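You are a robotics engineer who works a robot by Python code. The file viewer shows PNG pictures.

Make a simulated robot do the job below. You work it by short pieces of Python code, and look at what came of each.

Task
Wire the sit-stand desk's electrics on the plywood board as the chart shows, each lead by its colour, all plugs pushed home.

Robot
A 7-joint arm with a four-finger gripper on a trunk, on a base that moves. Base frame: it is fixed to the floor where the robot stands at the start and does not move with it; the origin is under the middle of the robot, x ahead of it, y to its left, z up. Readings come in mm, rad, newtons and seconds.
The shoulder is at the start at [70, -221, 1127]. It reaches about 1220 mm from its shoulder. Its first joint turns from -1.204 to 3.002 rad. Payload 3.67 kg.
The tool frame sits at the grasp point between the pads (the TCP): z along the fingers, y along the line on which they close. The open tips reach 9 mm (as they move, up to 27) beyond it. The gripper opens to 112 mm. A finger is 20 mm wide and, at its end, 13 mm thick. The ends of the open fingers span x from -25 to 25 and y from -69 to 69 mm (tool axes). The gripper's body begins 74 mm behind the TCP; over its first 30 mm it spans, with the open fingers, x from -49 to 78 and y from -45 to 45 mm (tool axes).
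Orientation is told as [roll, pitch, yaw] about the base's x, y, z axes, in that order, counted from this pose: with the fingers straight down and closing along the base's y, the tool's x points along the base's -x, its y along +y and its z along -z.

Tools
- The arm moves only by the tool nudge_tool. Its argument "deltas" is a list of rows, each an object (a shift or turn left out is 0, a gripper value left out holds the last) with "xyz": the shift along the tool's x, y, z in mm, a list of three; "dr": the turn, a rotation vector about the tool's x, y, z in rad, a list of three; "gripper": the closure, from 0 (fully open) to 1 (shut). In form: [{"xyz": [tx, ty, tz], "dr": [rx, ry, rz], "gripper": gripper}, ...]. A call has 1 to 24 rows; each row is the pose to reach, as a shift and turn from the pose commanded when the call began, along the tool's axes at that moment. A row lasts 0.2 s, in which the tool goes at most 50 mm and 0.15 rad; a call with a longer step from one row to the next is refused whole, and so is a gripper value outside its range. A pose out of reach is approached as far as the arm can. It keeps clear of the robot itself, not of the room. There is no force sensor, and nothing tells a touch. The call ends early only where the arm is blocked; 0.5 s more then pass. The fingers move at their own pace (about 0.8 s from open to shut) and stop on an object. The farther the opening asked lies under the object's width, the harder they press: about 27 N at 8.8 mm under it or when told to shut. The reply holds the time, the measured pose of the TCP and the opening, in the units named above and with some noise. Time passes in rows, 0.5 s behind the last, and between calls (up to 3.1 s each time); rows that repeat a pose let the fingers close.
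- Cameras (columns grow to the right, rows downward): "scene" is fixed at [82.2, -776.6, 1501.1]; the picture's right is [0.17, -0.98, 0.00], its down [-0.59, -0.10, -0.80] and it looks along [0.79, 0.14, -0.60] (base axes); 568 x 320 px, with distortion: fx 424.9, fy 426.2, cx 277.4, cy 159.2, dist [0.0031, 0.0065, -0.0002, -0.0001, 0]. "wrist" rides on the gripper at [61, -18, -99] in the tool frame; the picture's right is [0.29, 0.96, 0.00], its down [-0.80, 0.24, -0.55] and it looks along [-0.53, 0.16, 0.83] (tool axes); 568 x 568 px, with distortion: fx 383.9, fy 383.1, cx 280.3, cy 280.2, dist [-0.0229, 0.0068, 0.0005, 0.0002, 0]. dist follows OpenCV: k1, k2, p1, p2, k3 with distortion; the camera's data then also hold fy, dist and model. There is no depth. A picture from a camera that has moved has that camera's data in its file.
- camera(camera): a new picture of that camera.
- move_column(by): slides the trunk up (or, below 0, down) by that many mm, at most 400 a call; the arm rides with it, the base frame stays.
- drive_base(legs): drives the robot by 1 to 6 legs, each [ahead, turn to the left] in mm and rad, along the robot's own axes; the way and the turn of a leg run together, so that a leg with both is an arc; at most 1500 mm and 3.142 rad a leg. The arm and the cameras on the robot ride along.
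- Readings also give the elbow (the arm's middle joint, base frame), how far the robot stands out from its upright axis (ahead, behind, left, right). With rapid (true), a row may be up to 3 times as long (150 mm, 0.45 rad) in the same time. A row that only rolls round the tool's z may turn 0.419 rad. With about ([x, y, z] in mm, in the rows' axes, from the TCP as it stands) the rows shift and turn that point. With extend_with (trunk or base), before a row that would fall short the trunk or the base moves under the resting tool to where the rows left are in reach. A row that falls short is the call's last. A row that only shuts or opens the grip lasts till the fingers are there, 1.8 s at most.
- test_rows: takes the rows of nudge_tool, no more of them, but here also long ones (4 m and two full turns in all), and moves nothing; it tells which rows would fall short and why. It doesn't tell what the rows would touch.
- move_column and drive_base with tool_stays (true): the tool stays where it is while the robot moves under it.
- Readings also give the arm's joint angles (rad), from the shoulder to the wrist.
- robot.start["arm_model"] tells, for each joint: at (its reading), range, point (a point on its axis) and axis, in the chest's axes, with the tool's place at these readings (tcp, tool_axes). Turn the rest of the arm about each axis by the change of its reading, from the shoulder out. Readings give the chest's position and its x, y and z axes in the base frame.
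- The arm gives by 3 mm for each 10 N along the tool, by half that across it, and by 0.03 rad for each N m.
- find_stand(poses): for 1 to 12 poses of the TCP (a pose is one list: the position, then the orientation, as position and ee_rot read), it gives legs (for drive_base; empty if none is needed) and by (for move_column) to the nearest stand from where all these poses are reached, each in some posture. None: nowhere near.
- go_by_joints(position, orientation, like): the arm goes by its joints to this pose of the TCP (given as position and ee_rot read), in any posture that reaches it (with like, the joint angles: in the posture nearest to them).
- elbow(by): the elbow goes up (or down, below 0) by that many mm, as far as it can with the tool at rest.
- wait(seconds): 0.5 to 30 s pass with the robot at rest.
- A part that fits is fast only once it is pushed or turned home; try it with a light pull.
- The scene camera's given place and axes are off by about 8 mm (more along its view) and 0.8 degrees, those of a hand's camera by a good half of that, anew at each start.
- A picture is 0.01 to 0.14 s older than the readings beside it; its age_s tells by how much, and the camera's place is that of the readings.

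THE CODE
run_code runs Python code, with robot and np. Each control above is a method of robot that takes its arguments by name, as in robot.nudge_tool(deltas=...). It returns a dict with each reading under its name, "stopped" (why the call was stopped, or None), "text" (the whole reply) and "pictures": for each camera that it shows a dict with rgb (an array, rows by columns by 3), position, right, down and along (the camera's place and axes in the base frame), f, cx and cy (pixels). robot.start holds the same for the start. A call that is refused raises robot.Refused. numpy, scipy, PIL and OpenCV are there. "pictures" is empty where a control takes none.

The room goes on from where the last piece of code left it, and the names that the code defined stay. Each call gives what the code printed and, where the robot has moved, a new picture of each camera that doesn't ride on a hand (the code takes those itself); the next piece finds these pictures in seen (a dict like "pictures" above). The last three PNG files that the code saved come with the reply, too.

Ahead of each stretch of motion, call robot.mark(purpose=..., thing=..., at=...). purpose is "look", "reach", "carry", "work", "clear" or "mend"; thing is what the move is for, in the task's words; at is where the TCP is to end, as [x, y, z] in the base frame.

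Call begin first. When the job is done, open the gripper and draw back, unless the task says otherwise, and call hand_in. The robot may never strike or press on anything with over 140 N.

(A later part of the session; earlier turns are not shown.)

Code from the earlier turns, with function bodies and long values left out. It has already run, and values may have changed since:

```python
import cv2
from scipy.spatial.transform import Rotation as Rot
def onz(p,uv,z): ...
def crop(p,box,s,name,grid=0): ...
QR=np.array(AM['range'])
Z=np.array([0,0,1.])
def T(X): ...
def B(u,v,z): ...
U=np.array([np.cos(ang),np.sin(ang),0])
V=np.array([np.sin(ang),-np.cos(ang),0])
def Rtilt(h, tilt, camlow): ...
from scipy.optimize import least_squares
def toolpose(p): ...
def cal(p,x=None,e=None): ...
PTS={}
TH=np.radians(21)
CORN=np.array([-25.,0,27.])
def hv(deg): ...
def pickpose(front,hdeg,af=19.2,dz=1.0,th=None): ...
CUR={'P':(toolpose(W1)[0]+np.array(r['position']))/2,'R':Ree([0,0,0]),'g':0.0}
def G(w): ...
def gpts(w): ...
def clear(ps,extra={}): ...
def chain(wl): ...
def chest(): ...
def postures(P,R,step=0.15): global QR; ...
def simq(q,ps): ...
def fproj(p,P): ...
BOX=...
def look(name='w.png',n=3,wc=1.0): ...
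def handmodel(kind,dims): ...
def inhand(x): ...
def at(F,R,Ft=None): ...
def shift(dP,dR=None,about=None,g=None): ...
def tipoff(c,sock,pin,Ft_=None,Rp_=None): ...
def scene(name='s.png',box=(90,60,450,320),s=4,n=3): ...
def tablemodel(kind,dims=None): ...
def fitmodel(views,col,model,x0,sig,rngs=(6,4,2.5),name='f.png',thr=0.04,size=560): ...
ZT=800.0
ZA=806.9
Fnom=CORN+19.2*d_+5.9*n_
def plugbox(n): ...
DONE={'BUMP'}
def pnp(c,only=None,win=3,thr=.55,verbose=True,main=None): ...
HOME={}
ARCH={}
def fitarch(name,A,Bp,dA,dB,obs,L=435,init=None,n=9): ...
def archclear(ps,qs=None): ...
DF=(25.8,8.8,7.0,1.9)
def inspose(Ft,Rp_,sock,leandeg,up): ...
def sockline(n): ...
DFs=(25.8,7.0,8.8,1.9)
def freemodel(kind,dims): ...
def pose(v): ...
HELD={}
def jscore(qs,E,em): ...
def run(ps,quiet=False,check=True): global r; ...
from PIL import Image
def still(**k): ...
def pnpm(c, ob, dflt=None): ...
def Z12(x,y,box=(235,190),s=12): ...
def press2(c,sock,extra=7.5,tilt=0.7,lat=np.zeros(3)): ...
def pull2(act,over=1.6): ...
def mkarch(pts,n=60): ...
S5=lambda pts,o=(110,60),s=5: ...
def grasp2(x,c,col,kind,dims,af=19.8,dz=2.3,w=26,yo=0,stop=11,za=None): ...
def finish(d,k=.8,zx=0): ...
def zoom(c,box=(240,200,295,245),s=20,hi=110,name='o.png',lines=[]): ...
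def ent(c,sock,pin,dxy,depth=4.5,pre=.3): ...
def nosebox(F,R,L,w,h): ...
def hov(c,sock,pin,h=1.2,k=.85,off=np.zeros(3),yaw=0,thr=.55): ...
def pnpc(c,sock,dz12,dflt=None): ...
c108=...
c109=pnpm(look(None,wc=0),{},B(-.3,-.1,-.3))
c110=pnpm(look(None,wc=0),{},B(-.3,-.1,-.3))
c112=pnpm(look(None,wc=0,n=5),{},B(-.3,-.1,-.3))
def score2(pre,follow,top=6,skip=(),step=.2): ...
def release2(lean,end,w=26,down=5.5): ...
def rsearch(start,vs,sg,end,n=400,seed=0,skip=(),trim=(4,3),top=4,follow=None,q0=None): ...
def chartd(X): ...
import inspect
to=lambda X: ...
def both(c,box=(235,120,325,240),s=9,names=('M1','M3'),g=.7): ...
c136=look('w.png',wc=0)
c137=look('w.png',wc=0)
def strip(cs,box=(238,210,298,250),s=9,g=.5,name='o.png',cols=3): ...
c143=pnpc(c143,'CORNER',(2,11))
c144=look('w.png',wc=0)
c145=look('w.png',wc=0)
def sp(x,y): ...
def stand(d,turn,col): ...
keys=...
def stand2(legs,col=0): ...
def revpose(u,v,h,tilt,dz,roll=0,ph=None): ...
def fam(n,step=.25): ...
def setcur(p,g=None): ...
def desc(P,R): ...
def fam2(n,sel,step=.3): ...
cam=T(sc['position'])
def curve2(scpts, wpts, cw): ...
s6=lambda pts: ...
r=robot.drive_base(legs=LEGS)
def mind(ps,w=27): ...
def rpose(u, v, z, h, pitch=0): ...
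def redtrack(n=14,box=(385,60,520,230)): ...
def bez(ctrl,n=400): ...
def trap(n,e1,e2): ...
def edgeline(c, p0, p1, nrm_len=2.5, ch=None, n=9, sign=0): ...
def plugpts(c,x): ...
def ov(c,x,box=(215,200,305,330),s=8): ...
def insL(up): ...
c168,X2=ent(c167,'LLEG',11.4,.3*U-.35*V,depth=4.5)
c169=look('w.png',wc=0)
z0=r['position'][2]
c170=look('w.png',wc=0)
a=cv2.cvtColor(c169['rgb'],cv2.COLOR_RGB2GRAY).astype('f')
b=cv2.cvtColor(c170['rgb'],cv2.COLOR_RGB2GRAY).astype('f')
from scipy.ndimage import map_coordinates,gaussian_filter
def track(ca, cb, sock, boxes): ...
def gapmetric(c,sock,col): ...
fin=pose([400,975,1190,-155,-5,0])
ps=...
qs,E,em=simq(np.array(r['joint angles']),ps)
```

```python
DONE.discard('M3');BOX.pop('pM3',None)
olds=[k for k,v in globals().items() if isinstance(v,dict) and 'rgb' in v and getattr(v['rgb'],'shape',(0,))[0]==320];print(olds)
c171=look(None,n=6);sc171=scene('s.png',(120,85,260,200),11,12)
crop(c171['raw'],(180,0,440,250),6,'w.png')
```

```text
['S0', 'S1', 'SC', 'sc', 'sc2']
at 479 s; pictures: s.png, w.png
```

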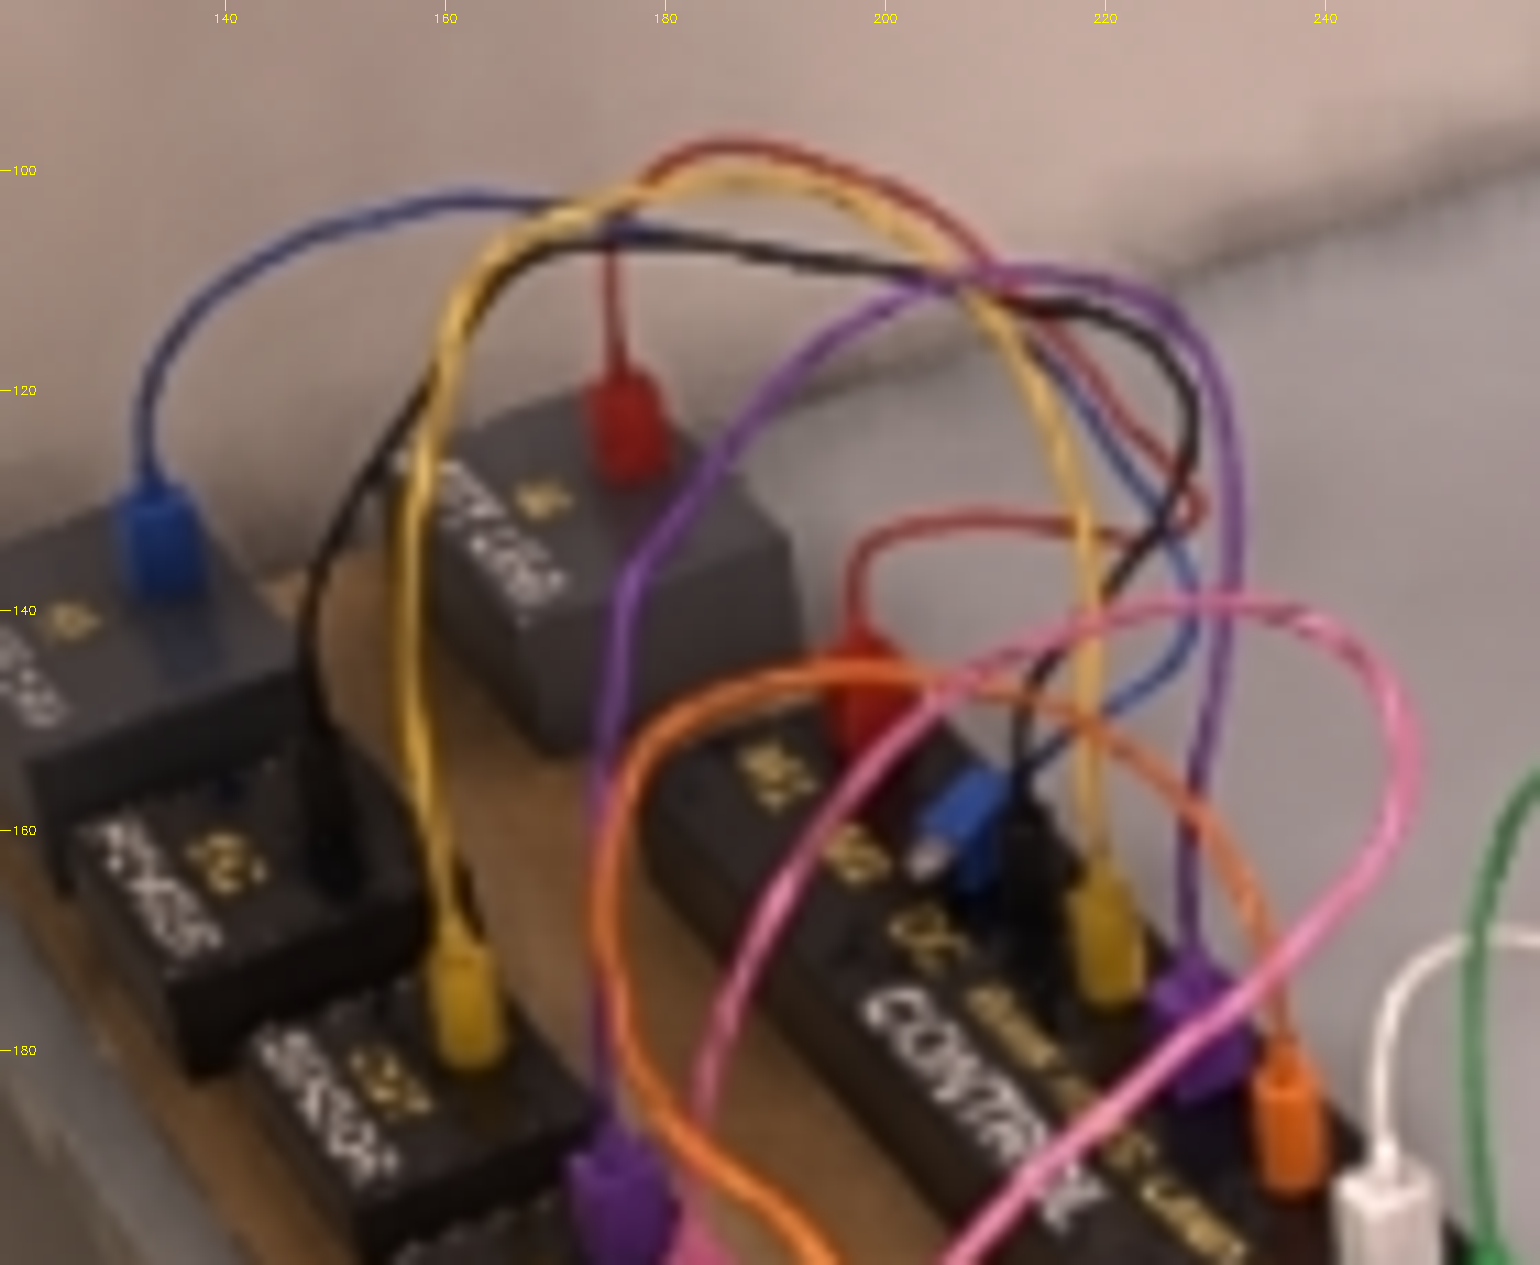

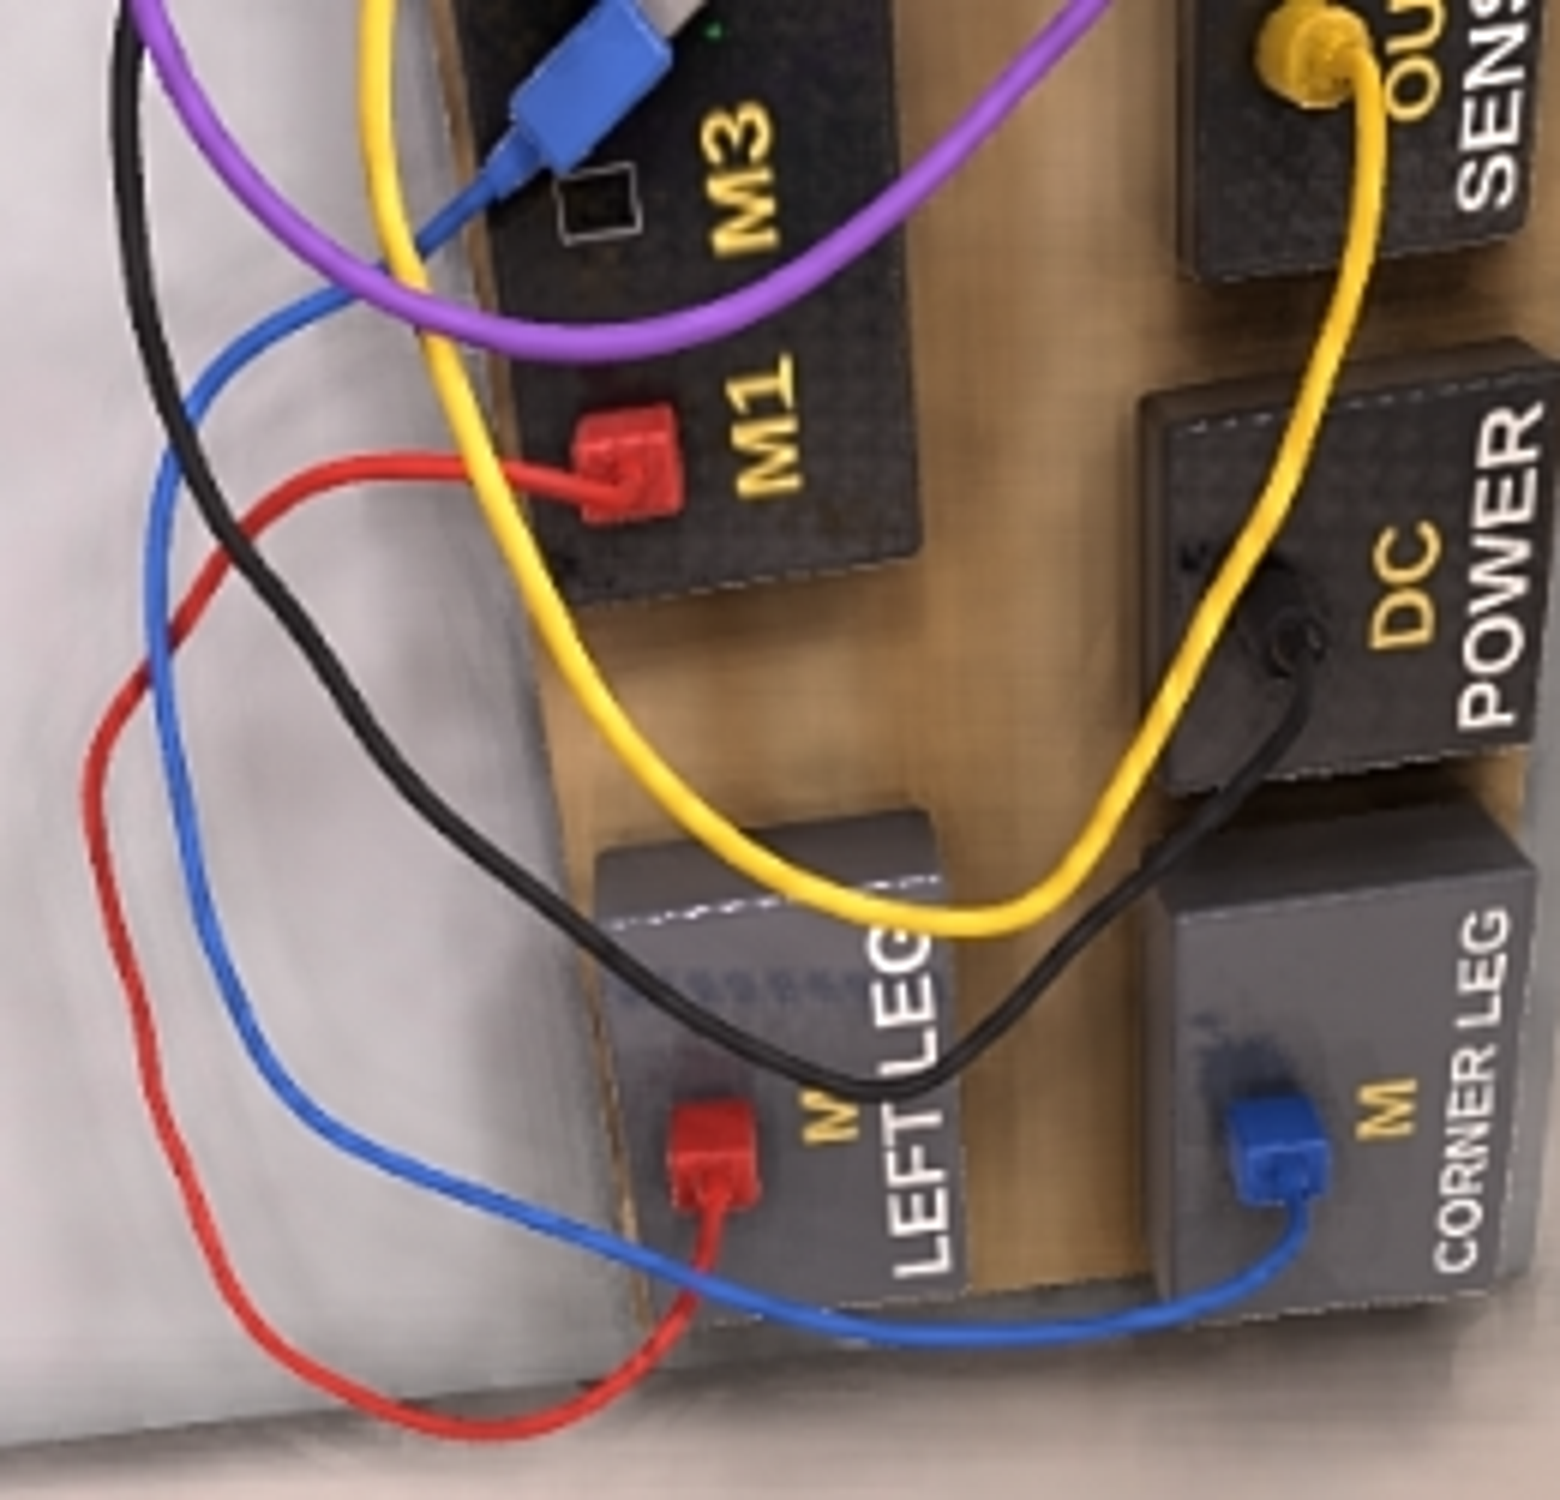

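```python
c171=pnp(c171,only=['M3'],win=5,thr=.4,main='M3')
w6=lambda pts:S5(pts,(180,0),6);s11=lambda pts:S5(pts,(120,85),11)
print('M1 top',T(onz(c171,w6([(632,480)])[0],873.3)).round(1),'LLEG top',T(onz(c171,w6([(716,1180)])[0],882.8)).round(1),'CORNER top',T(onz(c171,w6([(1288,1172)])[0],882.8)).round(1),'SENSOR',T(onz(c171,w6([(1318,55)])[0],863)).round(1))
f_=T(onz(c171,w6([(645,25)])[0],862));b_=T(onz(c171,w6([(535,140)])[0],862));print(f_,b_,np.degrees(np.arctan2(*(f_-b_)[1::-1])))
for roll in(90,0):
    xp=fitmodel([(c171,None),(sc171,None)],'blue',freemodel('f',DF),[f_[0],f_[1],857,np.degrees(np.arctan2(*(f_-b_)[1::-1])),roll,0],[5,5,3,10,20,12],rngs=(4,3,2.5),name='f%d.png'%roll)
    if roll==90:xp90=xp
```

```text
pnp shift [-0.97 -0.08 -0.06] [ 0.2 -2.2 -0. ] {'M3': [-0.0, -0.0]}
M1 top [399.4 967.8 873.3] LLEG top [533.  968.9 882.8] CORNER top [547.4 850.4 882.8] SENSOR [354. 847. 863.]
[333.885 956.354 862.   ] [347.042 977.006 862.   ] -122.50018608286753
fit [ 333.62  955.61  856.56 -122.14   85.54    1.56] n [39, 16] med px 0.13
fit [ 332.34  957.27  856.22 -127.69   -2.29    1.97] n [24, 16] med px 0.32
at 479 s; pictures: f90.png, f0.png
```

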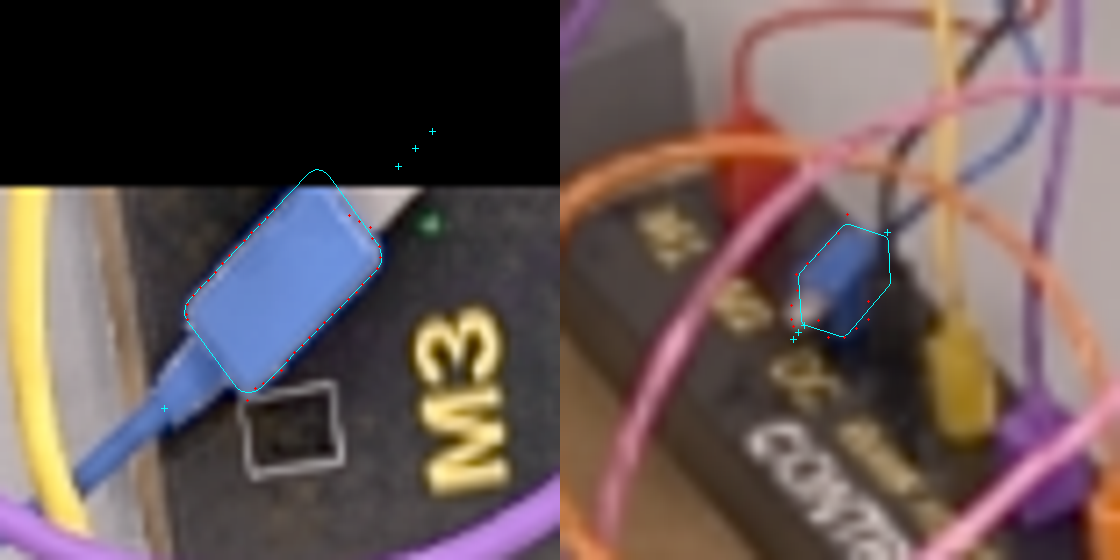

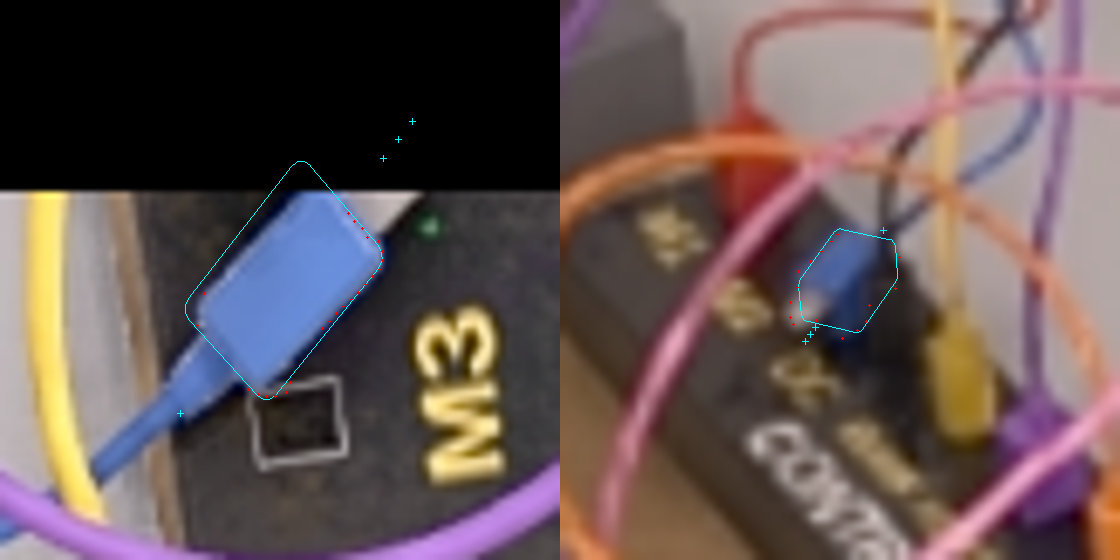

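```python
xp=xp90.copy();xp[2]=856.3
Wb=w6([(480,190),(420,250),(340,300),(230,365),(175,440),(155,550),(157,650),(180,800),(215,950),(270,1075),(350,1150),(480,1200),(620,1250),(720,1285),(850,1325),(1000,1335),(1150,1320),(1260,1275),(1298,1220)])
Sb=s11([(1040,760),(1110,715),(1170,680),(1195,620),(1175,550),(1130,470),(1070,380),(1030,340),(560,210),(470,200),(380,215),(280,250),(200,315),(155,380),(147,450)])
Fp=B(*xp[:3]);hp=hv(xp[3])
fitarch('blue',Fp-36*hp,B(549,848.6,893),-hp,Z,[(c171,Wb),(sc171,Sb)],L=440,n=11,init=[B(*p) for p in[(372,1030,862),(400,1065,880),(450,1070,905),(510,1045,920),(530,985,940),(550,920,955),(553,865,940)]])
Wr=w6([(590,485),(500,470),(400,463),(300,490),(230,550),(170,640),(105,730),(92,800),(130,980),(155,1100),(215,1270),(300,1380),(400,1420),(490,1432),(590,1400),(660,1340),(700,1280),(715,1220)])
Sr=s11([(855,600),(875,545),(940,522),(1020,520),(1120,538),(1180,530),(1200,505),(1160,455),(1100,385),(1040,320),(980,255),(900,195),(820,160),(740,143),(680,160),(640,195),(612,270),(615,340)])
fitarch('red',B(399,968.7,883),B(533.3,968.9,893),Z,Z,[(c171,Wr),(sc171,Sr)],L=440,n=11,init=[B(*p) for p in[(398,1000,920),(400,1060,900),(440,1100,890),(500,1090,900),(550,1060,925),(560,1010,955),(540,975,945)]])
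Wk=w6([(130,10),(125,130),(145,290),(190,440),(240,550),(330,680),(420,790),(540,900),(650,990),(780,1060),(880,1092),(950,1070),(1050,970),(1170,850),(1270,770),(1302,690)])
Sk=s11([(1022,760),(1045,670),(1100,605),(1160,530),(1190,450),(1185,380),(1140,325),(1060,305),(900,270),(760,250),(620,240),(540,255),(430,385),(370,480),(320,580),(308,680)])
fitarch('black',B(319,968.6,883),B(444.2,848.6,882),Z,Z,[(c171,Wk),(sc171,Sk)],L=410,n=11,init=[B(*p) for p in[(318,995,925),(335,1040,945),(390,1035,960),(440,995,965),(480,950,965),(475,905,945),(452,865,920)]])
Wy=w6([(378,10),(378,150),(400,260),(440,370),(490,480),(550,610),(630,730),(730,830),(850,895),(960,922),(1040,905),(1110,820),(1190,670),(1260,530),(1320,380),(1365,230),(1372,100)])
Sy=s11([(1100,840),(1095,700),(1085,560),(1060,440),(1010,340),(940,255),(860,200),(760,178),(660,190),(560,220),(480,280),(445,350),(420,470),(408,620),(415,760),(440,900)])
fitarch('yellow',B(278.9,968.4,883),B(354.2,845.3,873),Z,Z,[(c171,Wy),(sc171,Sy)],L=440,n=11,init=[B(*p) for p in[(285,972,935),(320,985,975),(375,985,990),(430,950,992),(445,905,985),(410,870,960),(365,848,915)]])
Wp=w6([(140,10),(190,130),(280,240),(400,310),(550,345),(680,330),(820,265),(960,150),(1100,10)])
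Sp=s11([(1188,930),(1200,780),(1220,620),(1232,480),(1215,370),(1160,300),(1060,275),(940,285),(830,340),(730,440),(635,570),(612,700),(603,850),(602,1050)])
fitarch('purple',B(239,968.3,883),B(269.2,845,873),Z,Z,[(c171,Wp),(sc171,Sp)],L=440,n=11,init=[B(*p) for p in[(243,975,935),(270,1000,980),(320,1000,1000),(360,950,1005),(340,890,990),(300,860,955),(273,847,910)]])
import matplotlib;matplotlib.use('Agg');import matplotlib.pyplot as plt
def plot3(hands=(),name='o.png',extra={}):
    fig,ax=plt.subplots(1,3,figsize=(19,7))
    for n in('blue','red','black','yellow','purple','pink','orange'):
        X=T(ARCH[n]);col={'yellow':'gold'}.get(n,n)
        for a,(i,j) in zip(ax,((0,1),(1,2),(0,2))):a.plot(X[:,i],X[:,j],color=col,lw=2)
    for P,R,g in hands:
        X=T(P+gpts(max(13,112*(1-g)))@R.T)
        for a,(i,j) in zip(ax,((0,1),(1,2),(0,2))):a.plot(X[:,i],X[:,j],'.',ms=3)
    for n in('ctl','lleg','corner','power'):
        b=BOX[n];ax[0].plot([b[0],b[1],b[1],b[0],b[0]],[b[2],b[2],b[3],b[3],b[2]],'gray');ax[1].plot([b[2],b[2],b[3],b[3]],[812,b[4],b[4],812],'gray');ax[2].plot([b[0],b[0],b[1],b[1]],[812,b[4],b[4],812],'gray')
    for a in ax:a.set_aspect('equal');a.grid(alpha=.3)
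    ax[0].set_xlim(630,200);ax[0].set_ylim(800,1250);ax[1].set_xlim(820,1250);ax[1].set_ylim(800,1150);ax[2].set_xlim(630,200);ax[2].set_ylim(800,1150);plt.tight_layout();plt.savefig(name,dpi=85);plt.close()
plot3()
```

```text
blue [[353.0, 986.0, 856.0], [367.0, 1024.0, 855.0], [390.0, 1053.0, 856.0], [426.0, 1065.0, 864.0], [462.0, 1062.0, 882.0], [490.0, 1048.0, 905.0], [508.0, 1020.0, 923.0], [522.0, 983.0, 933.0], [536.0, 947.0, 941.0], [545.0, 908.0, 942.0], [548.0, 871.0, 928.0], [549.0, 849.0, 898.0]] cost 50.6
red [[399.0, 969.0, 883.0], [389.0, 991.0, 904.0], [389.0, 1025.0, 894.0], [409.0, 1053.0, 871.0], [434.0, 1079.0, 856.0], [471.0, 1090.0, 850.0], [509.0, 1089.0, 857.0], [541.0, 1080.0, 879.0], [560.0, 1057.0, 904.0], [563.0, 1022.0, 923.0], [550.0, 988.0, 924.0], [534.0, 969.0, 898.0]] cost 101.8
black [[319.0, 969.0, 883.0], [310.0, 983.0, 916.0], [310.0, 1009.0, 941.0], [334.0, 1028.0, 957.0], [372.0, 1025.0, 961.0], [409.0, 1011.0, 958.0], [441.0, 990.0, 957.0], [469.0, 963.0, 957.0], [485.0, 932.0, 948.0], [476.0, 900.0, 933.0], [456.0, 869.0, 914.0], [444.0, 849.0, 886.0]] cost 90.2
yellow [[279.0, 968.0, 883.0], [287.0, 974.0, 921.0], [307.0, 985.0, 953.0], [337.0, 990.0, 978.0], [372.0, 983.0, 994.0], [408.0, 967.0, 997.0], [437.0, 941.0, 989.0], [448.0, 910.0, 972.0], [431.0, 886.0, 949.0], [401.0, 865.0, 932.0], [371.0, 850.0, 912.0], [354.0, 845.0, 878.0]] cost 45.9
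purple [[239.0, 968.0, 883.0], [243.0, 976.0, 921.0], [257.0, 994.0, 954.0], [282.0, 1010.0, 978.0], [318.0, 1014.0, 990.0], [350.0, 995.0, 990.0], [362.0, 961.0, 981.0], [354.0, 924.0, 969.0], [334.0, 893.0, 956.0], [306.0, 871.0, 939.0], [281.0, 855.0, 913.0], [269.0, 845.0, 878.0]] cost 41.8
Traceback (most recent call last):
  File "code294", line 18, in <module>
    import matplotlib;matplotlib.use('Agg');import matplotlib.pyplot as plt
    ^^^^^^^^^^^^^^^^^
ModuleNotFoundError: No module named 'matplotlib'
at 479 s; pictures: none, as the robot has not moved
```

```python
COLS={'blue':(30,60,220),'red':(220,20,20),'black':(0,0,0),'yellow':(220,180,0),'purple':(150,50,190),'pink':(240,120,170),'orange':(250,120,0)}
def plot3(hands=(),name='o.png',s=1.5):
    views=[((0,1),(630,200),(1280,820)),((1,2),(820,1280),(1200,800)),((0,2),(630,200),(1200,800))];ims=[]
    for (i,j),xr_,yr_ in views:
        W,H=int(abs(xr_[1]-xr_[0])*s),int(460*s);a=np.full((H,W,3),255,np.uint8)
        to=lambda X:np.c_[(np.atleast_2d(X)[:,i]-xr_[0])*np.sign(xr_[1]-xr_[0])*s,(yr_[0]-np.atleast_2d(X)[:,j])*s].round().astype(np.int32)
        for n in('ctl','lleg','corner','power'):
            b=BOX[n];q=to(np.array([[b[0],b[2],812],[b[1],b[3],b[4]]]));cv2.rectangle(a,tuple(map(int,q[0])),tuple(map(int,q[1])),(150,150,150),1)
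        for n in('M1','DC','BUMP','KEYS','LLEG','CORNER'):
            p=T(PTS[n]);q=to(np.array([p+[-7,-8.8,0],p+[7,8.8,26]]));cv2.rectangle(a,tuple(map(int,q[0])),tuple(map(int,q[1])),(90,90,90),2)
        for k,(P,R,g) in enumerate(hands):
            w=max(13,112*(1-g));col=[(0,150,90),(0,170,220),(200,100,200),(120,120,0)][k%4]
            for lo,hi in[((-25,w/2,-74),(-5,w/2+16,27)),((5,w/2,-74),(25,w/2+16,27)),((-25,-w/2-16,-74),(-5,-w/2,27)),((5,-w/2-16,-74),(25,-w/2,27)),((-36,-43,-150),(36,43,-74)),((-49,-25,-135),(-30,25,-90)),((52,-36,-122),(80,0,-88)),((-40,-40,-265),(40,40,-150))]:
                X=T(P+np.array([[x,y,z] for x in(lo[0],hi[0]) for y in(lo[1],hi[1]) for z in(lo[2],hi[2])])@R.T);q=to(X);cv2.polylines(a,[cv2.convexHull(q)],True,col,1)
        for n,c in COLS.items():cv2.polylines(a,[to(T(ARCH[n]))],False,c,2)
        ims.append(a)
    Image.fromarray(np.hstack(ims)).save(name)
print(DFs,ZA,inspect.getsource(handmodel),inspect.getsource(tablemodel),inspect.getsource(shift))
ZB=847.5
gB=pickpose(B(xp[0],xp[1],0),xp[3],af=21.5,dz=ZB-ZT+4.0)
Fs,Rs=inhand([21.5,4.8,0,21,0,0]);iB=inspose(Fs,Rs,PTS['M3'],90.3,0)
keys.update(gB=gB,iB=iB);fam2('gB',lambda q:True,.25);fam2('iB',lambda q:True,.25)
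plot3([(*gB,G(21))],'o.png');plot3([(*iB,G(14))],'f.png')
```

```text
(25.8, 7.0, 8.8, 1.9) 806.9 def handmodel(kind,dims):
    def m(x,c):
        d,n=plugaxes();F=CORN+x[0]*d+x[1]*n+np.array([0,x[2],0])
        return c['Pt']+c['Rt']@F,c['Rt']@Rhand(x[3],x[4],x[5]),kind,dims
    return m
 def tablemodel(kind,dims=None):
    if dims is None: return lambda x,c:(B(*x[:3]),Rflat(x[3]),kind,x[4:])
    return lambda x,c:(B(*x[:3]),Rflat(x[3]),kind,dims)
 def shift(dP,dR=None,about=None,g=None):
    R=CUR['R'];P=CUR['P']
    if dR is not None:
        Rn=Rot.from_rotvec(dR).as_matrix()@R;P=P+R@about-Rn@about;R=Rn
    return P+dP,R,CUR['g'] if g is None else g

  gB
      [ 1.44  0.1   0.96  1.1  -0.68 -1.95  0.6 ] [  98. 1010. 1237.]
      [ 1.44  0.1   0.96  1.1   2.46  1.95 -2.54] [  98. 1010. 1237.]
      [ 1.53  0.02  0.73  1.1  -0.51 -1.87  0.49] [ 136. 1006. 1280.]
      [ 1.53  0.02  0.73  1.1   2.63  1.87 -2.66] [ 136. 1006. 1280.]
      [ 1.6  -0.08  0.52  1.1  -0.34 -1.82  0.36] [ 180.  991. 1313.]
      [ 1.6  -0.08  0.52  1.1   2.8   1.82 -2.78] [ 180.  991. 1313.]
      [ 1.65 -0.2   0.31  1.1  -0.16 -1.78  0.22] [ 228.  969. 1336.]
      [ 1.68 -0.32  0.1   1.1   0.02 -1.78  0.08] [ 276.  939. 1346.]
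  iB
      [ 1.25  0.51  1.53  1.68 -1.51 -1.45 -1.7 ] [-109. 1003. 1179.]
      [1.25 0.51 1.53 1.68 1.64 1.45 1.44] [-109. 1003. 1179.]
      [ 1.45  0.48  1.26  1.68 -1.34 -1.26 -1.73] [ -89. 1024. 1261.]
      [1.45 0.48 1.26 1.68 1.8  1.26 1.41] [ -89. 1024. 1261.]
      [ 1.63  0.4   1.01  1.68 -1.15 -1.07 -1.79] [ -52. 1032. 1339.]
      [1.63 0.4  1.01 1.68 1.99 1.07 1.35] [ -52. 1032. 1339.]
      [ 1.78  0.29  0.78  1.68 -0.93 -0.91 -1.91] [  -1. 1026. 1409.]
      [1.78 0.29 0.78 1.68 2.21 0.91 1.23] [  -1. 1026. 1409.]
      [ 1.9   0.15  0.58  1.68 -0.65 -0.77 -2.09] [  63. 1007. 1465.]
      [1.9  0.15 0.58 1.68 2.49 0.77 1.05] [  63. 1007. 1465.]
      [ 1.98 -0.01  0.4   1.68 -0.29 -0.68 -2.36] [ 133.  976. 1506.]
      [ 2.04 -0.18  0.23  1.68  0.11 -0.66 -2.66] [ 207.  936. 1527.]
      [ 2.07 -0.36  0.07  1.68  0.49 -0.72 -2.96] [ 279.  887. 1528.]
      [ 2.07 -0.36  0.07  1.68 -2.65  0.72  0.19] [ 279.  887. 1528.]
at 479 s; pictures: o.png, f.png
```

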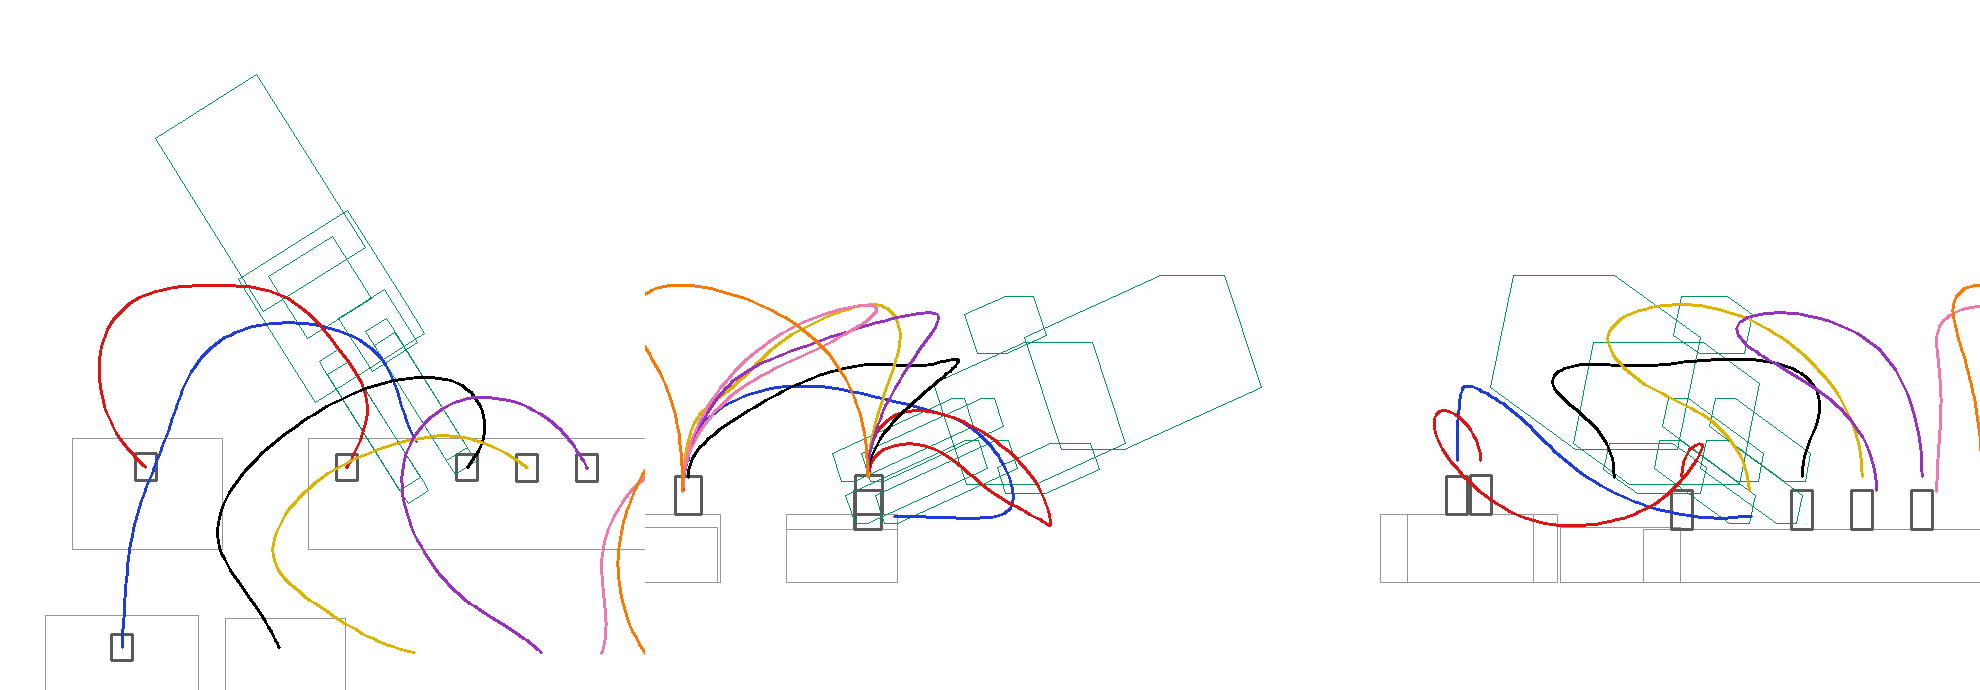

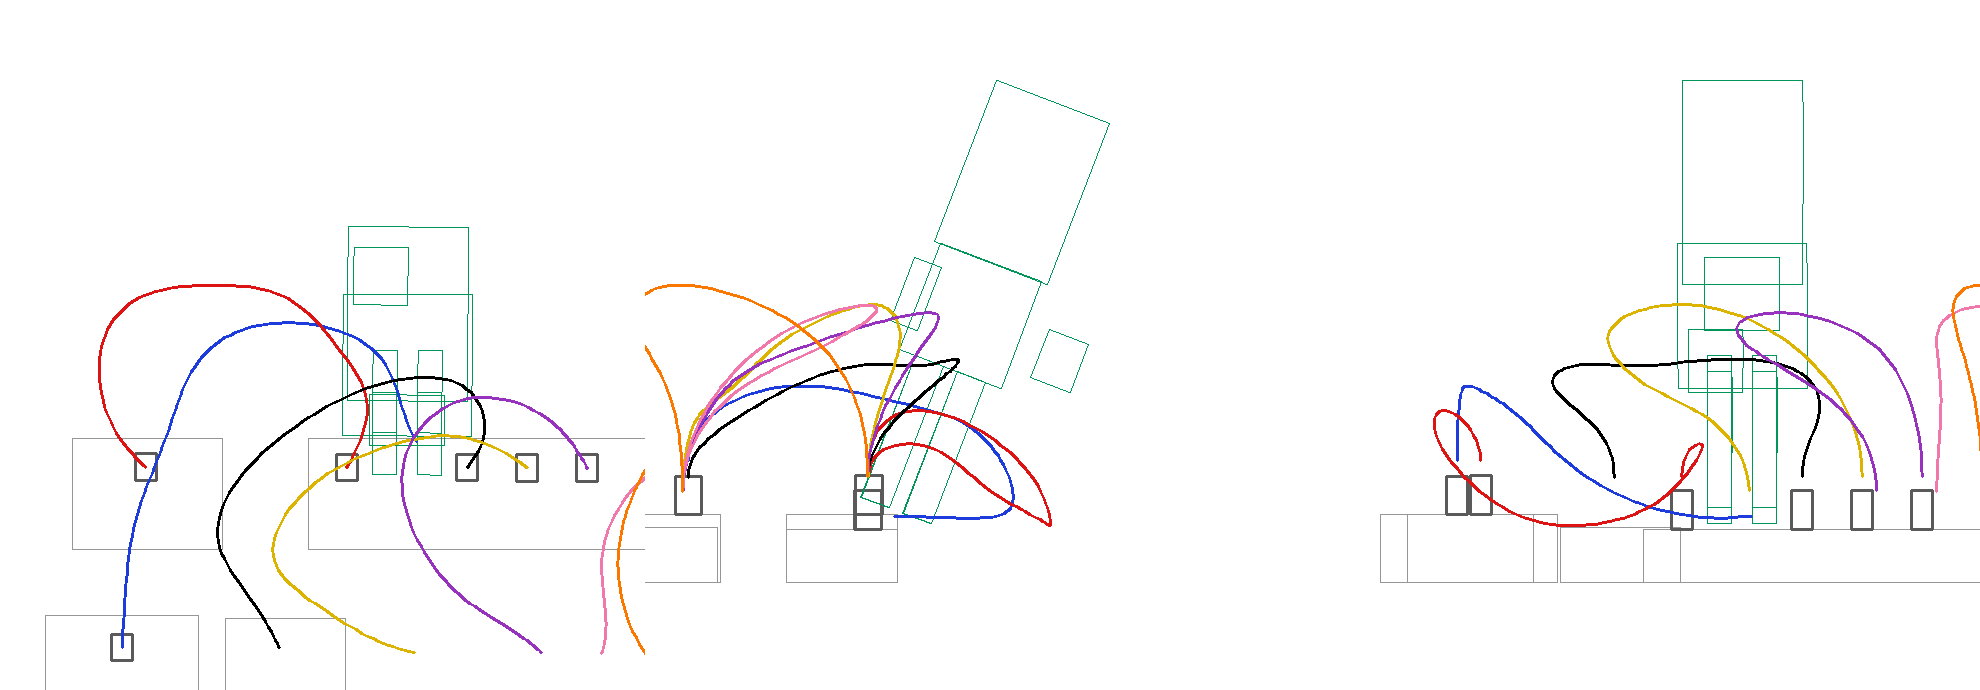

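```python
from scipy.spatial.transform import Slerp
hb=hv(xp[3]);lb=hv(xp[3]-90)
print('lateral dir',T(lb).round(2))
def rel(s,dz,l=0,dt=0):
    R=Rtilt(hb,69+dt,False);C=gB[0]+gB[1]@CORN-s*hb+dz*Z+l*lb;return C-R@CORN,R
stg=rel(165,190,30,-18)
wIn=[rel(130,88,28,-4),rel(76,43,22),rel(30,24,3)]
sl=Slerp([0,1],Rot.from_matrix([gB[1],iB[1]]));print('turn',np.degrees(Rot.from_matrix(gB[1].T@iB[1]).magnitude()))
def mid(u,v,z,t):return at(B(u,v,z),sl(t).as_matrix(),Fs)
wOut=[rel(14,16,1),rel(75,38,12),mid(380,1075,910,.22),mid(370,1085,915,.6),mid(361,1055,895,.9),mid(359,1010,876,1.),inspose(Fs,Rs,PTS['M3'],90.3,18.5)]
c_,Rb=chest();res=[]
for q0 in postures(*gB,.12):
    if q0[5]>0 or q0[5]<-1.95:continue
    setcur(gB,G(21));pi_=chain([wIn[::-1]+[stg]]);qi,Ei,emi=simq(q0,pi_)
    setcur(gB,1.0);po=chain([wOut]);qo,Eo,emo=simq(q0,po)
    if Ei[:,2].min()>1150 and Ei[:,0].max()<420:print(q0.round(2),'stage',qi[-1].round(2),[float(a) for a in jscore(qi,Ei,emi)[1]],'| end',qo[-1].round(2),[float(a) for a in jscore(qo,Eo,emo)[1]],round(emi+emo,3));res.append((q0,qi[-1]))
CUR['P'],CUR['R'],CUR['g']=fin[0].copy(),fin[1].copy(),0.0
clear(pi_);archclear(pi_);clear(po);archclear(po);print([desc(*p[:2]) for p in po[::3]])
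plot3([(*w,G(21)) for w in wIn],'o.png');plot3([(*w,1.0) for w in wOut[2:5]],'f.png')
```

```text
lateral dir [-0.85  0.53  0.  ]
turn 157.21547707612592
[ 1.62 -0.12  0.45  1.1  -0.28 -1.8   0.31] stage [ 1.89 -0.29  0.11  0.88  0.02 -1.88  0.04] [0.0, 1.82, 0.37, 198.0, 279.0, 1309.0] | end [ 1.94  0.14  0.57  1.7  -0.6  -0.77 -2.12] [0.0, 0.77, 0.29, 57.0, 293.0, 1304.0] 0.072
[ 1.59 -0.07  0.55  1.1  -0.36 -1.82  0.38] stage [ 1.89 -0.29  0.11  0.88  0.02 -1.88  0.04] [0.0, 1.84, 0.48, 176.0, 279.0, 1299.0] | end [ 1.94  0.14  0.57  1.7  -0.6  -0.77 -2.12] [0.0, 0.77, 0.4, 57.0, 293.0, 1294.0] 0.072
[ 1.56 -0.02  0.65  1.1  -0.45 -1.85  0.44] stage [ 1.89 -0.29  0.11  0.88  0.02 -1.88  0.04] [0.0, 1.87, 0.55, 155.0, 279.0, 1291.0] | end [ 1.94  0.14  0.57  1.7  -0.6  -0.77 -2.12] [0.0, 0.77, 0.43, 57.0, 293.0, 1291.0] 0.072
[ 1.52  0.03  0.76  1.1  -0.53 -1.88  0.5 ] stage [ 1.89 -0.29  0.11  0.88  0.02 -1.88  0.04] [0.0, 1.88, 0.55, 135.0, 279.0, 1278.0] | end [ 1.94  0.14  0.57  1.7  -0.6  -0.77 -2.12] [0.0, 0.77, 0.43, 57.0, 293.0, 1280.0] 0.072
[ 1.48  0.07  0.86  1.1  -0.61 -1.92  0.56] stage [ 1.89 -0.29  0.11  0.88  0.02 -1.88  0.04] [0.0, 1.88, 0.55, 116.0, 279.0, 1259.0] | end [ 1.94  0.14  0.57  1.7  -0.6  -0.77 -2.12] [0.0, 0.77, 0.43, 57.0, 293.0, 1260.0] 0.072
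[ 1.65 -0.17  0.35  1.1  -0.19 -1.79  0.25] stage [ 1.89 -0.29  0.11  0.88  0.02 -1.88  0.04] [0.0, 1.81, 0.27, 221.0, 279.0, 1317.0] | end [ 1.94  0.14  0.57  1.7  -0.6  -0.77 -2.12] [0.0, 0.77, 0.21, 57.0, 293.0, 1309.0] 0.072
[ 1.66 -0.23  0.25  1.1  -0.1  -1.78  0.18] stage [ 1.89 -0.29  0.11  0.88  0.02 -1.88  0.04] [0.0, 1.8, 0.16, 243.0, 279.0, 1321.0] | end [ 1.94  0.14  0.57  1.7  -0.6  -0.77 -2.12] [0.0, 0.77, 0.21, 57.0, 293.0, 1309.0] 0.072
[ 1.68 -0.29  0.15  1.1  -0.02 -1.78  0.11] stage [ 1.89 -0.29  0.11  0.88  0.02 -1.88  0.04] [0.0, 1.79, 0.13, 261.0, 279.0, 1321.0] | end [ 1.94  0.14  0.57  1.7  -0.61 -0.77 -2.12] [0.0, 0.77, 0.2, 56.0, 293.0, 1310.0] 0.072
[ 1.68 -0.35  0.05  1.1   0.07 -1.78  0.05] stage [ 1.89 -0.29  0.11  0.88  0.02 -1.88  0.04] [0.0, 1.8, 0.13, 261.0, 288.0, 1321.0] | end [ 1.94  0.14  0.57  1.7  -0.6  -0.77 -2.12] [0.0, 0.77, 0.16, 57.0, 294.0, 1310.0] 0.072
rows 9 clear {'ctl': (11.1, 0), 'pBUMP': (38.9, 0), 'pDC': (7.1, 0), 'pM1': (13.9, 0)}
arches {'yellow': (32, 0, 'fingers'), 'black': (5, 0, 'fingers'), 'blue': (4, 0, 'fingers'), 'red': (-19, 0, 'fingers')}
rows 26 clear {'ctl': (12.3, 0), 'pDC': (4.2, 0), 'pM1': (13.4, 25)}
arches {'yellow': (2, 25, 'body'), 'purple': (-13, 25, 'body'), 'black': (-15, 24, 'fingers'), 'blue': (6, 0, 'fingers'), 'red': (-14, 0, 'fingers')}
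[([338.0, 963.0, 865.0], -122, 69), ([369.0, 1041.0, 900.0], -126, 68), ([380.0, 1073.0, 910.0], -144, 61), ([381.0, 1082.0, 913.0], -165, 53), ([376.0, 1086.0, 915.0], 169, 43), ([370.0, 1086.0, 917.0], 143, 33), ([365.0, 1076.0, 911.0], 119, 24), ([361.0, 1054.0, 896.0], 101, 20), ([359.0, 979.0, 870.0], 90, 21)]
at 479 s; pictures: o.png, f.png
```

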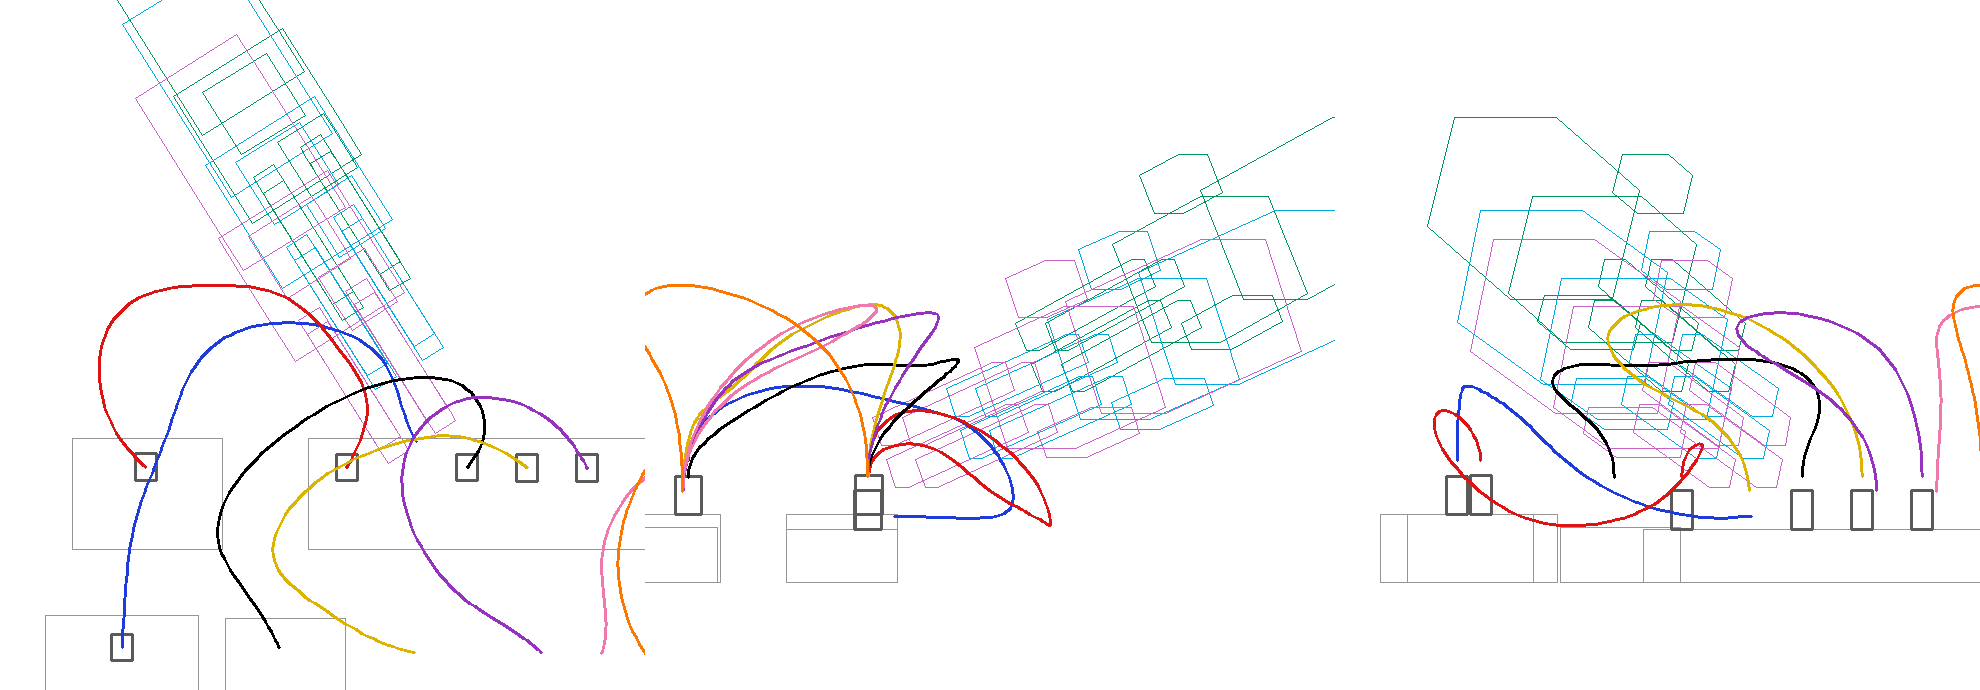

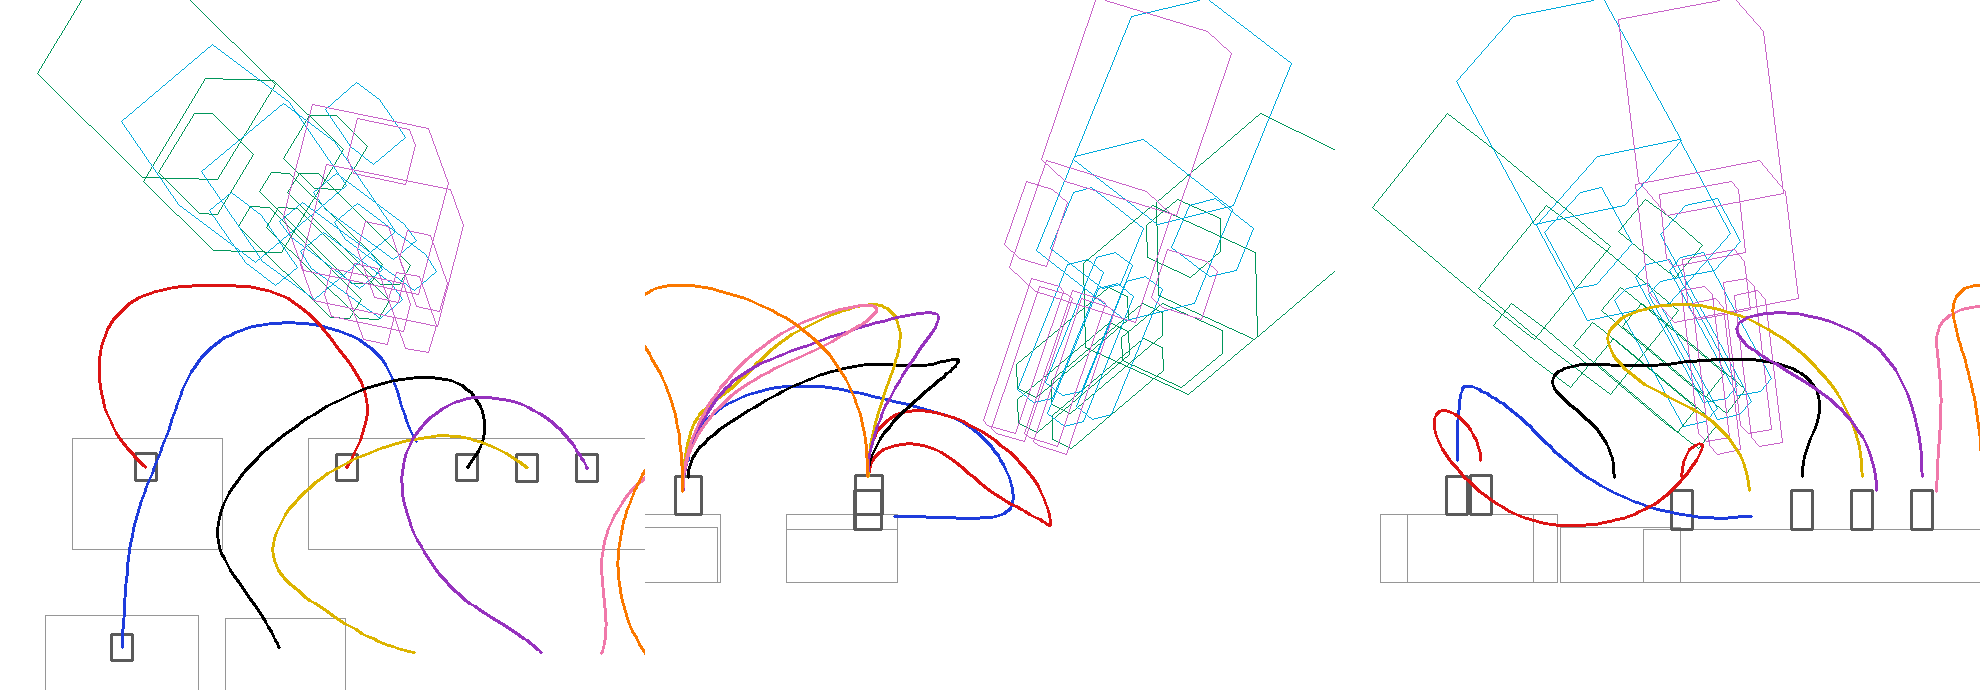

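```python
import inspect
print('CORN',CORN,'TH',np.degrees(TH),'Fs',Fs,'Rs',Rs,'DFs',DFs,'DF',DF)
print('xp',xp,'hb',T(hb),'lb',T(lb))
print('gB',desc(*gB[:2]),'iB',desc(*iB[:2]))
print('stg',desc(*stg[:2]))
print('wIn',[desc(*w[:2]) for w in wIn])
print('wOut',[desc(*w[:2]) for w in wOut])
print('QR',QR)
print('BOX',BOX)
print('Fnom',Fnom)
scene('s.png',(0,0,568,320),2,4)
still();c=look()
```

```text
CORN [-25.   0.  27.] TH 21.0 Fs [-12.814   0.     45.352] Rs [[ 0.358  0.     0.934]
 [ 0.    -1.     0.   ]
 [ 0.934  0.    -0.358]] DFs (25.8, 7.0, 8.8, 1.9) DF (25.8, 8.8, 7.0, 1.9)
xp [ 333.623  955.608  856.3   -122.142   85.539    1.556] hb [-0.532 -0.847 -0.   ] lb [-0.847  0.532  0.   ]
gB ([335.0, 958.0, 857.0], -122, 69) iB ([359.0, 970.0, 850.0], 90, 21)
stg ([397.0, 1112.0, 1041.0], -122, 51)
wIn [([380.0, 1082.0, 944.0], -122, 65), ([357.0, 1034.0, 900.0], -122, 69), ([348.0, 985.0, 881.0], -122, 69)]
wOut [([341.0, 970.0, 873.0], -122, 69), ([365.0, 1027.0, 895.0], -122, 69), ([381.0, 1077.0, 911.0], -149, 59), ([371.0, 1086.0, 917.0], 146, 34), ([361.0, 1056.0, 897.0], 102, 20), ([359.0, 1011.0, 878.0], 90, 21), ([359.0, 970.0, 868.0], 90, 21)]
QR [[-1.152  2.967]
 [-0.401  2.566]
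 [-2.566  2.566]
 [ 0.035  2.513]
 [-2.862  2.862]
 [-2.007  2.007]
 [-3.002  3.002]]
BOX {'table': (-900, 630, 765, 1525, 800.0), 'board': (-92, 612, 782, 1000, 812), 'ctl': (92, 425, 914, 988, 847.1), 'lleg': (482, 582, 914, 988, 857), 'rleg': (-66, 33, 910, 988, 857), 'corner': (498, 600, 795, 870, 857), 'front': (-72, 390, 800, 862, 837.1), 'power': (400, 480, 795, 868, 848.4), 'wallL': (626, 900, -500, 2000, 3000), 'wallB': (-900, 900, 1527, 2000, 3000), 'sample': (-500, -125, 1285, 1409, 930), 'pBUMP': (np.float64(271.93567295993506), np.float64(285.93567295993506), np.float64(959.4952853870993), np.float64(977.4952853870993), np.float64(887.794717120407)), 'pSENSOR': (np.float64(347.29452722791694), np.float64(361.29452722791694), np.float64(836.4320362660751), np.float64(854.4320362660751), np.float64(877.6237471797856)), 'pKEYS': (np.float64(232.10137836612077), np.float64(246.10137836612077), np.float64(959.2613862662569), np.float64(977.2613862662569), np.float64(887.389939267349)), 'pKIN': (np.float64(262.23051090122027), np.float64(276.23051090122027), np.float64(835.9650810121705), np.float64(853.9650810121705), np.float64(877.733036887105)), 'pTIMER': (np.float64(137.2493756641765), np.float64(151.2493756641765), np.float64(835.6407906592761), np.float64(853.6407906592761), np.float64(877.8206176154673)), 'pAUX': (np.float64(222.1538546686988), np.float64(236.1538546686988), np.float64(835.9158760330924), np.float64(853.9158760330924), np.float64(877.7353175081537)), 'pCLAMP': (np.float64(191.98456420461724), np.float64(205.98456420461724), np.float64(959.2136813718035), np.float64(977.2136813718035), np.float64(887.453931522726)), 'pLAMP': (np.float64(47.57128472136428), np.float64(61.57128472136428), np.float64(835.7956319840634), np.float64(853.7956319840634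), np.float64(877.702220716872)), 'pUSB': (np.float64(151.89365614310577), np.float64(165.89365614310577), np.float64(959.0898597493851), np.float64(977.0898597493851), np.float64(887.4713841402261)), 'pCHARGER': (np.float64(-42.902538022493985), np.float64(-28.902538022493985), np.float64(835.2510381875129), np.float64(853.2510381875129), np.float64(877.821852377597)), 'pegs': (-600, -148, 840, 1110, 885), 'pM2': (np.float64(111.90663780819415), np.float64(125.90663780819415), np.float64(958.9334148748193), np.float64(976.9334148748193), np.float64(887.518355802979)), 'pRLEG': (np.float64(-23.022671321931497), np.float64(-9.022671321931497), np.float64(958.8874912886369), np.float64(976.8874912886369), np.float64(897.0166418939676)), 'pDC': (np.float64(311.86837765511797), np.float64(325.86837765511797), np.float64(959.5916792094134), np.float64(977.5916792094134), np.float64(887.4936812428678)), 'pPOWER': (np.float64(437.2389253287919), np.float64(451.2389253287919), np.float64(839.571539190465), np.float64(857.571539190465), np.float64(886.0634831704504)), 'pCORNER': (np.float64(542.0), np.float64(556.0), np.float64(839.6), np.float64(857.6), np.float64(897.0)), 'posts': (-500, -136, 1290, 1408, 1013), 'door': (500, 900, -600, 612, 3000), 'pM1': (np.float64(391.80843712601575), np.float64(405.80843712601575), np.float64(959.6627472395044), np.float64(977.6627472395044), np.float64(887.5244224231936)), 'pLLEG': (np.float64(526.2563759372022), np.float64(540.2563759372022), np.float64(959.9077444108126), np.float64(977.9077444108126), np.float64(897.0142897359656))}
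Fnom [-12.611   0.     42.81 ]
still 2 4.1
at 479 s; pictures: s.png, w.png
```

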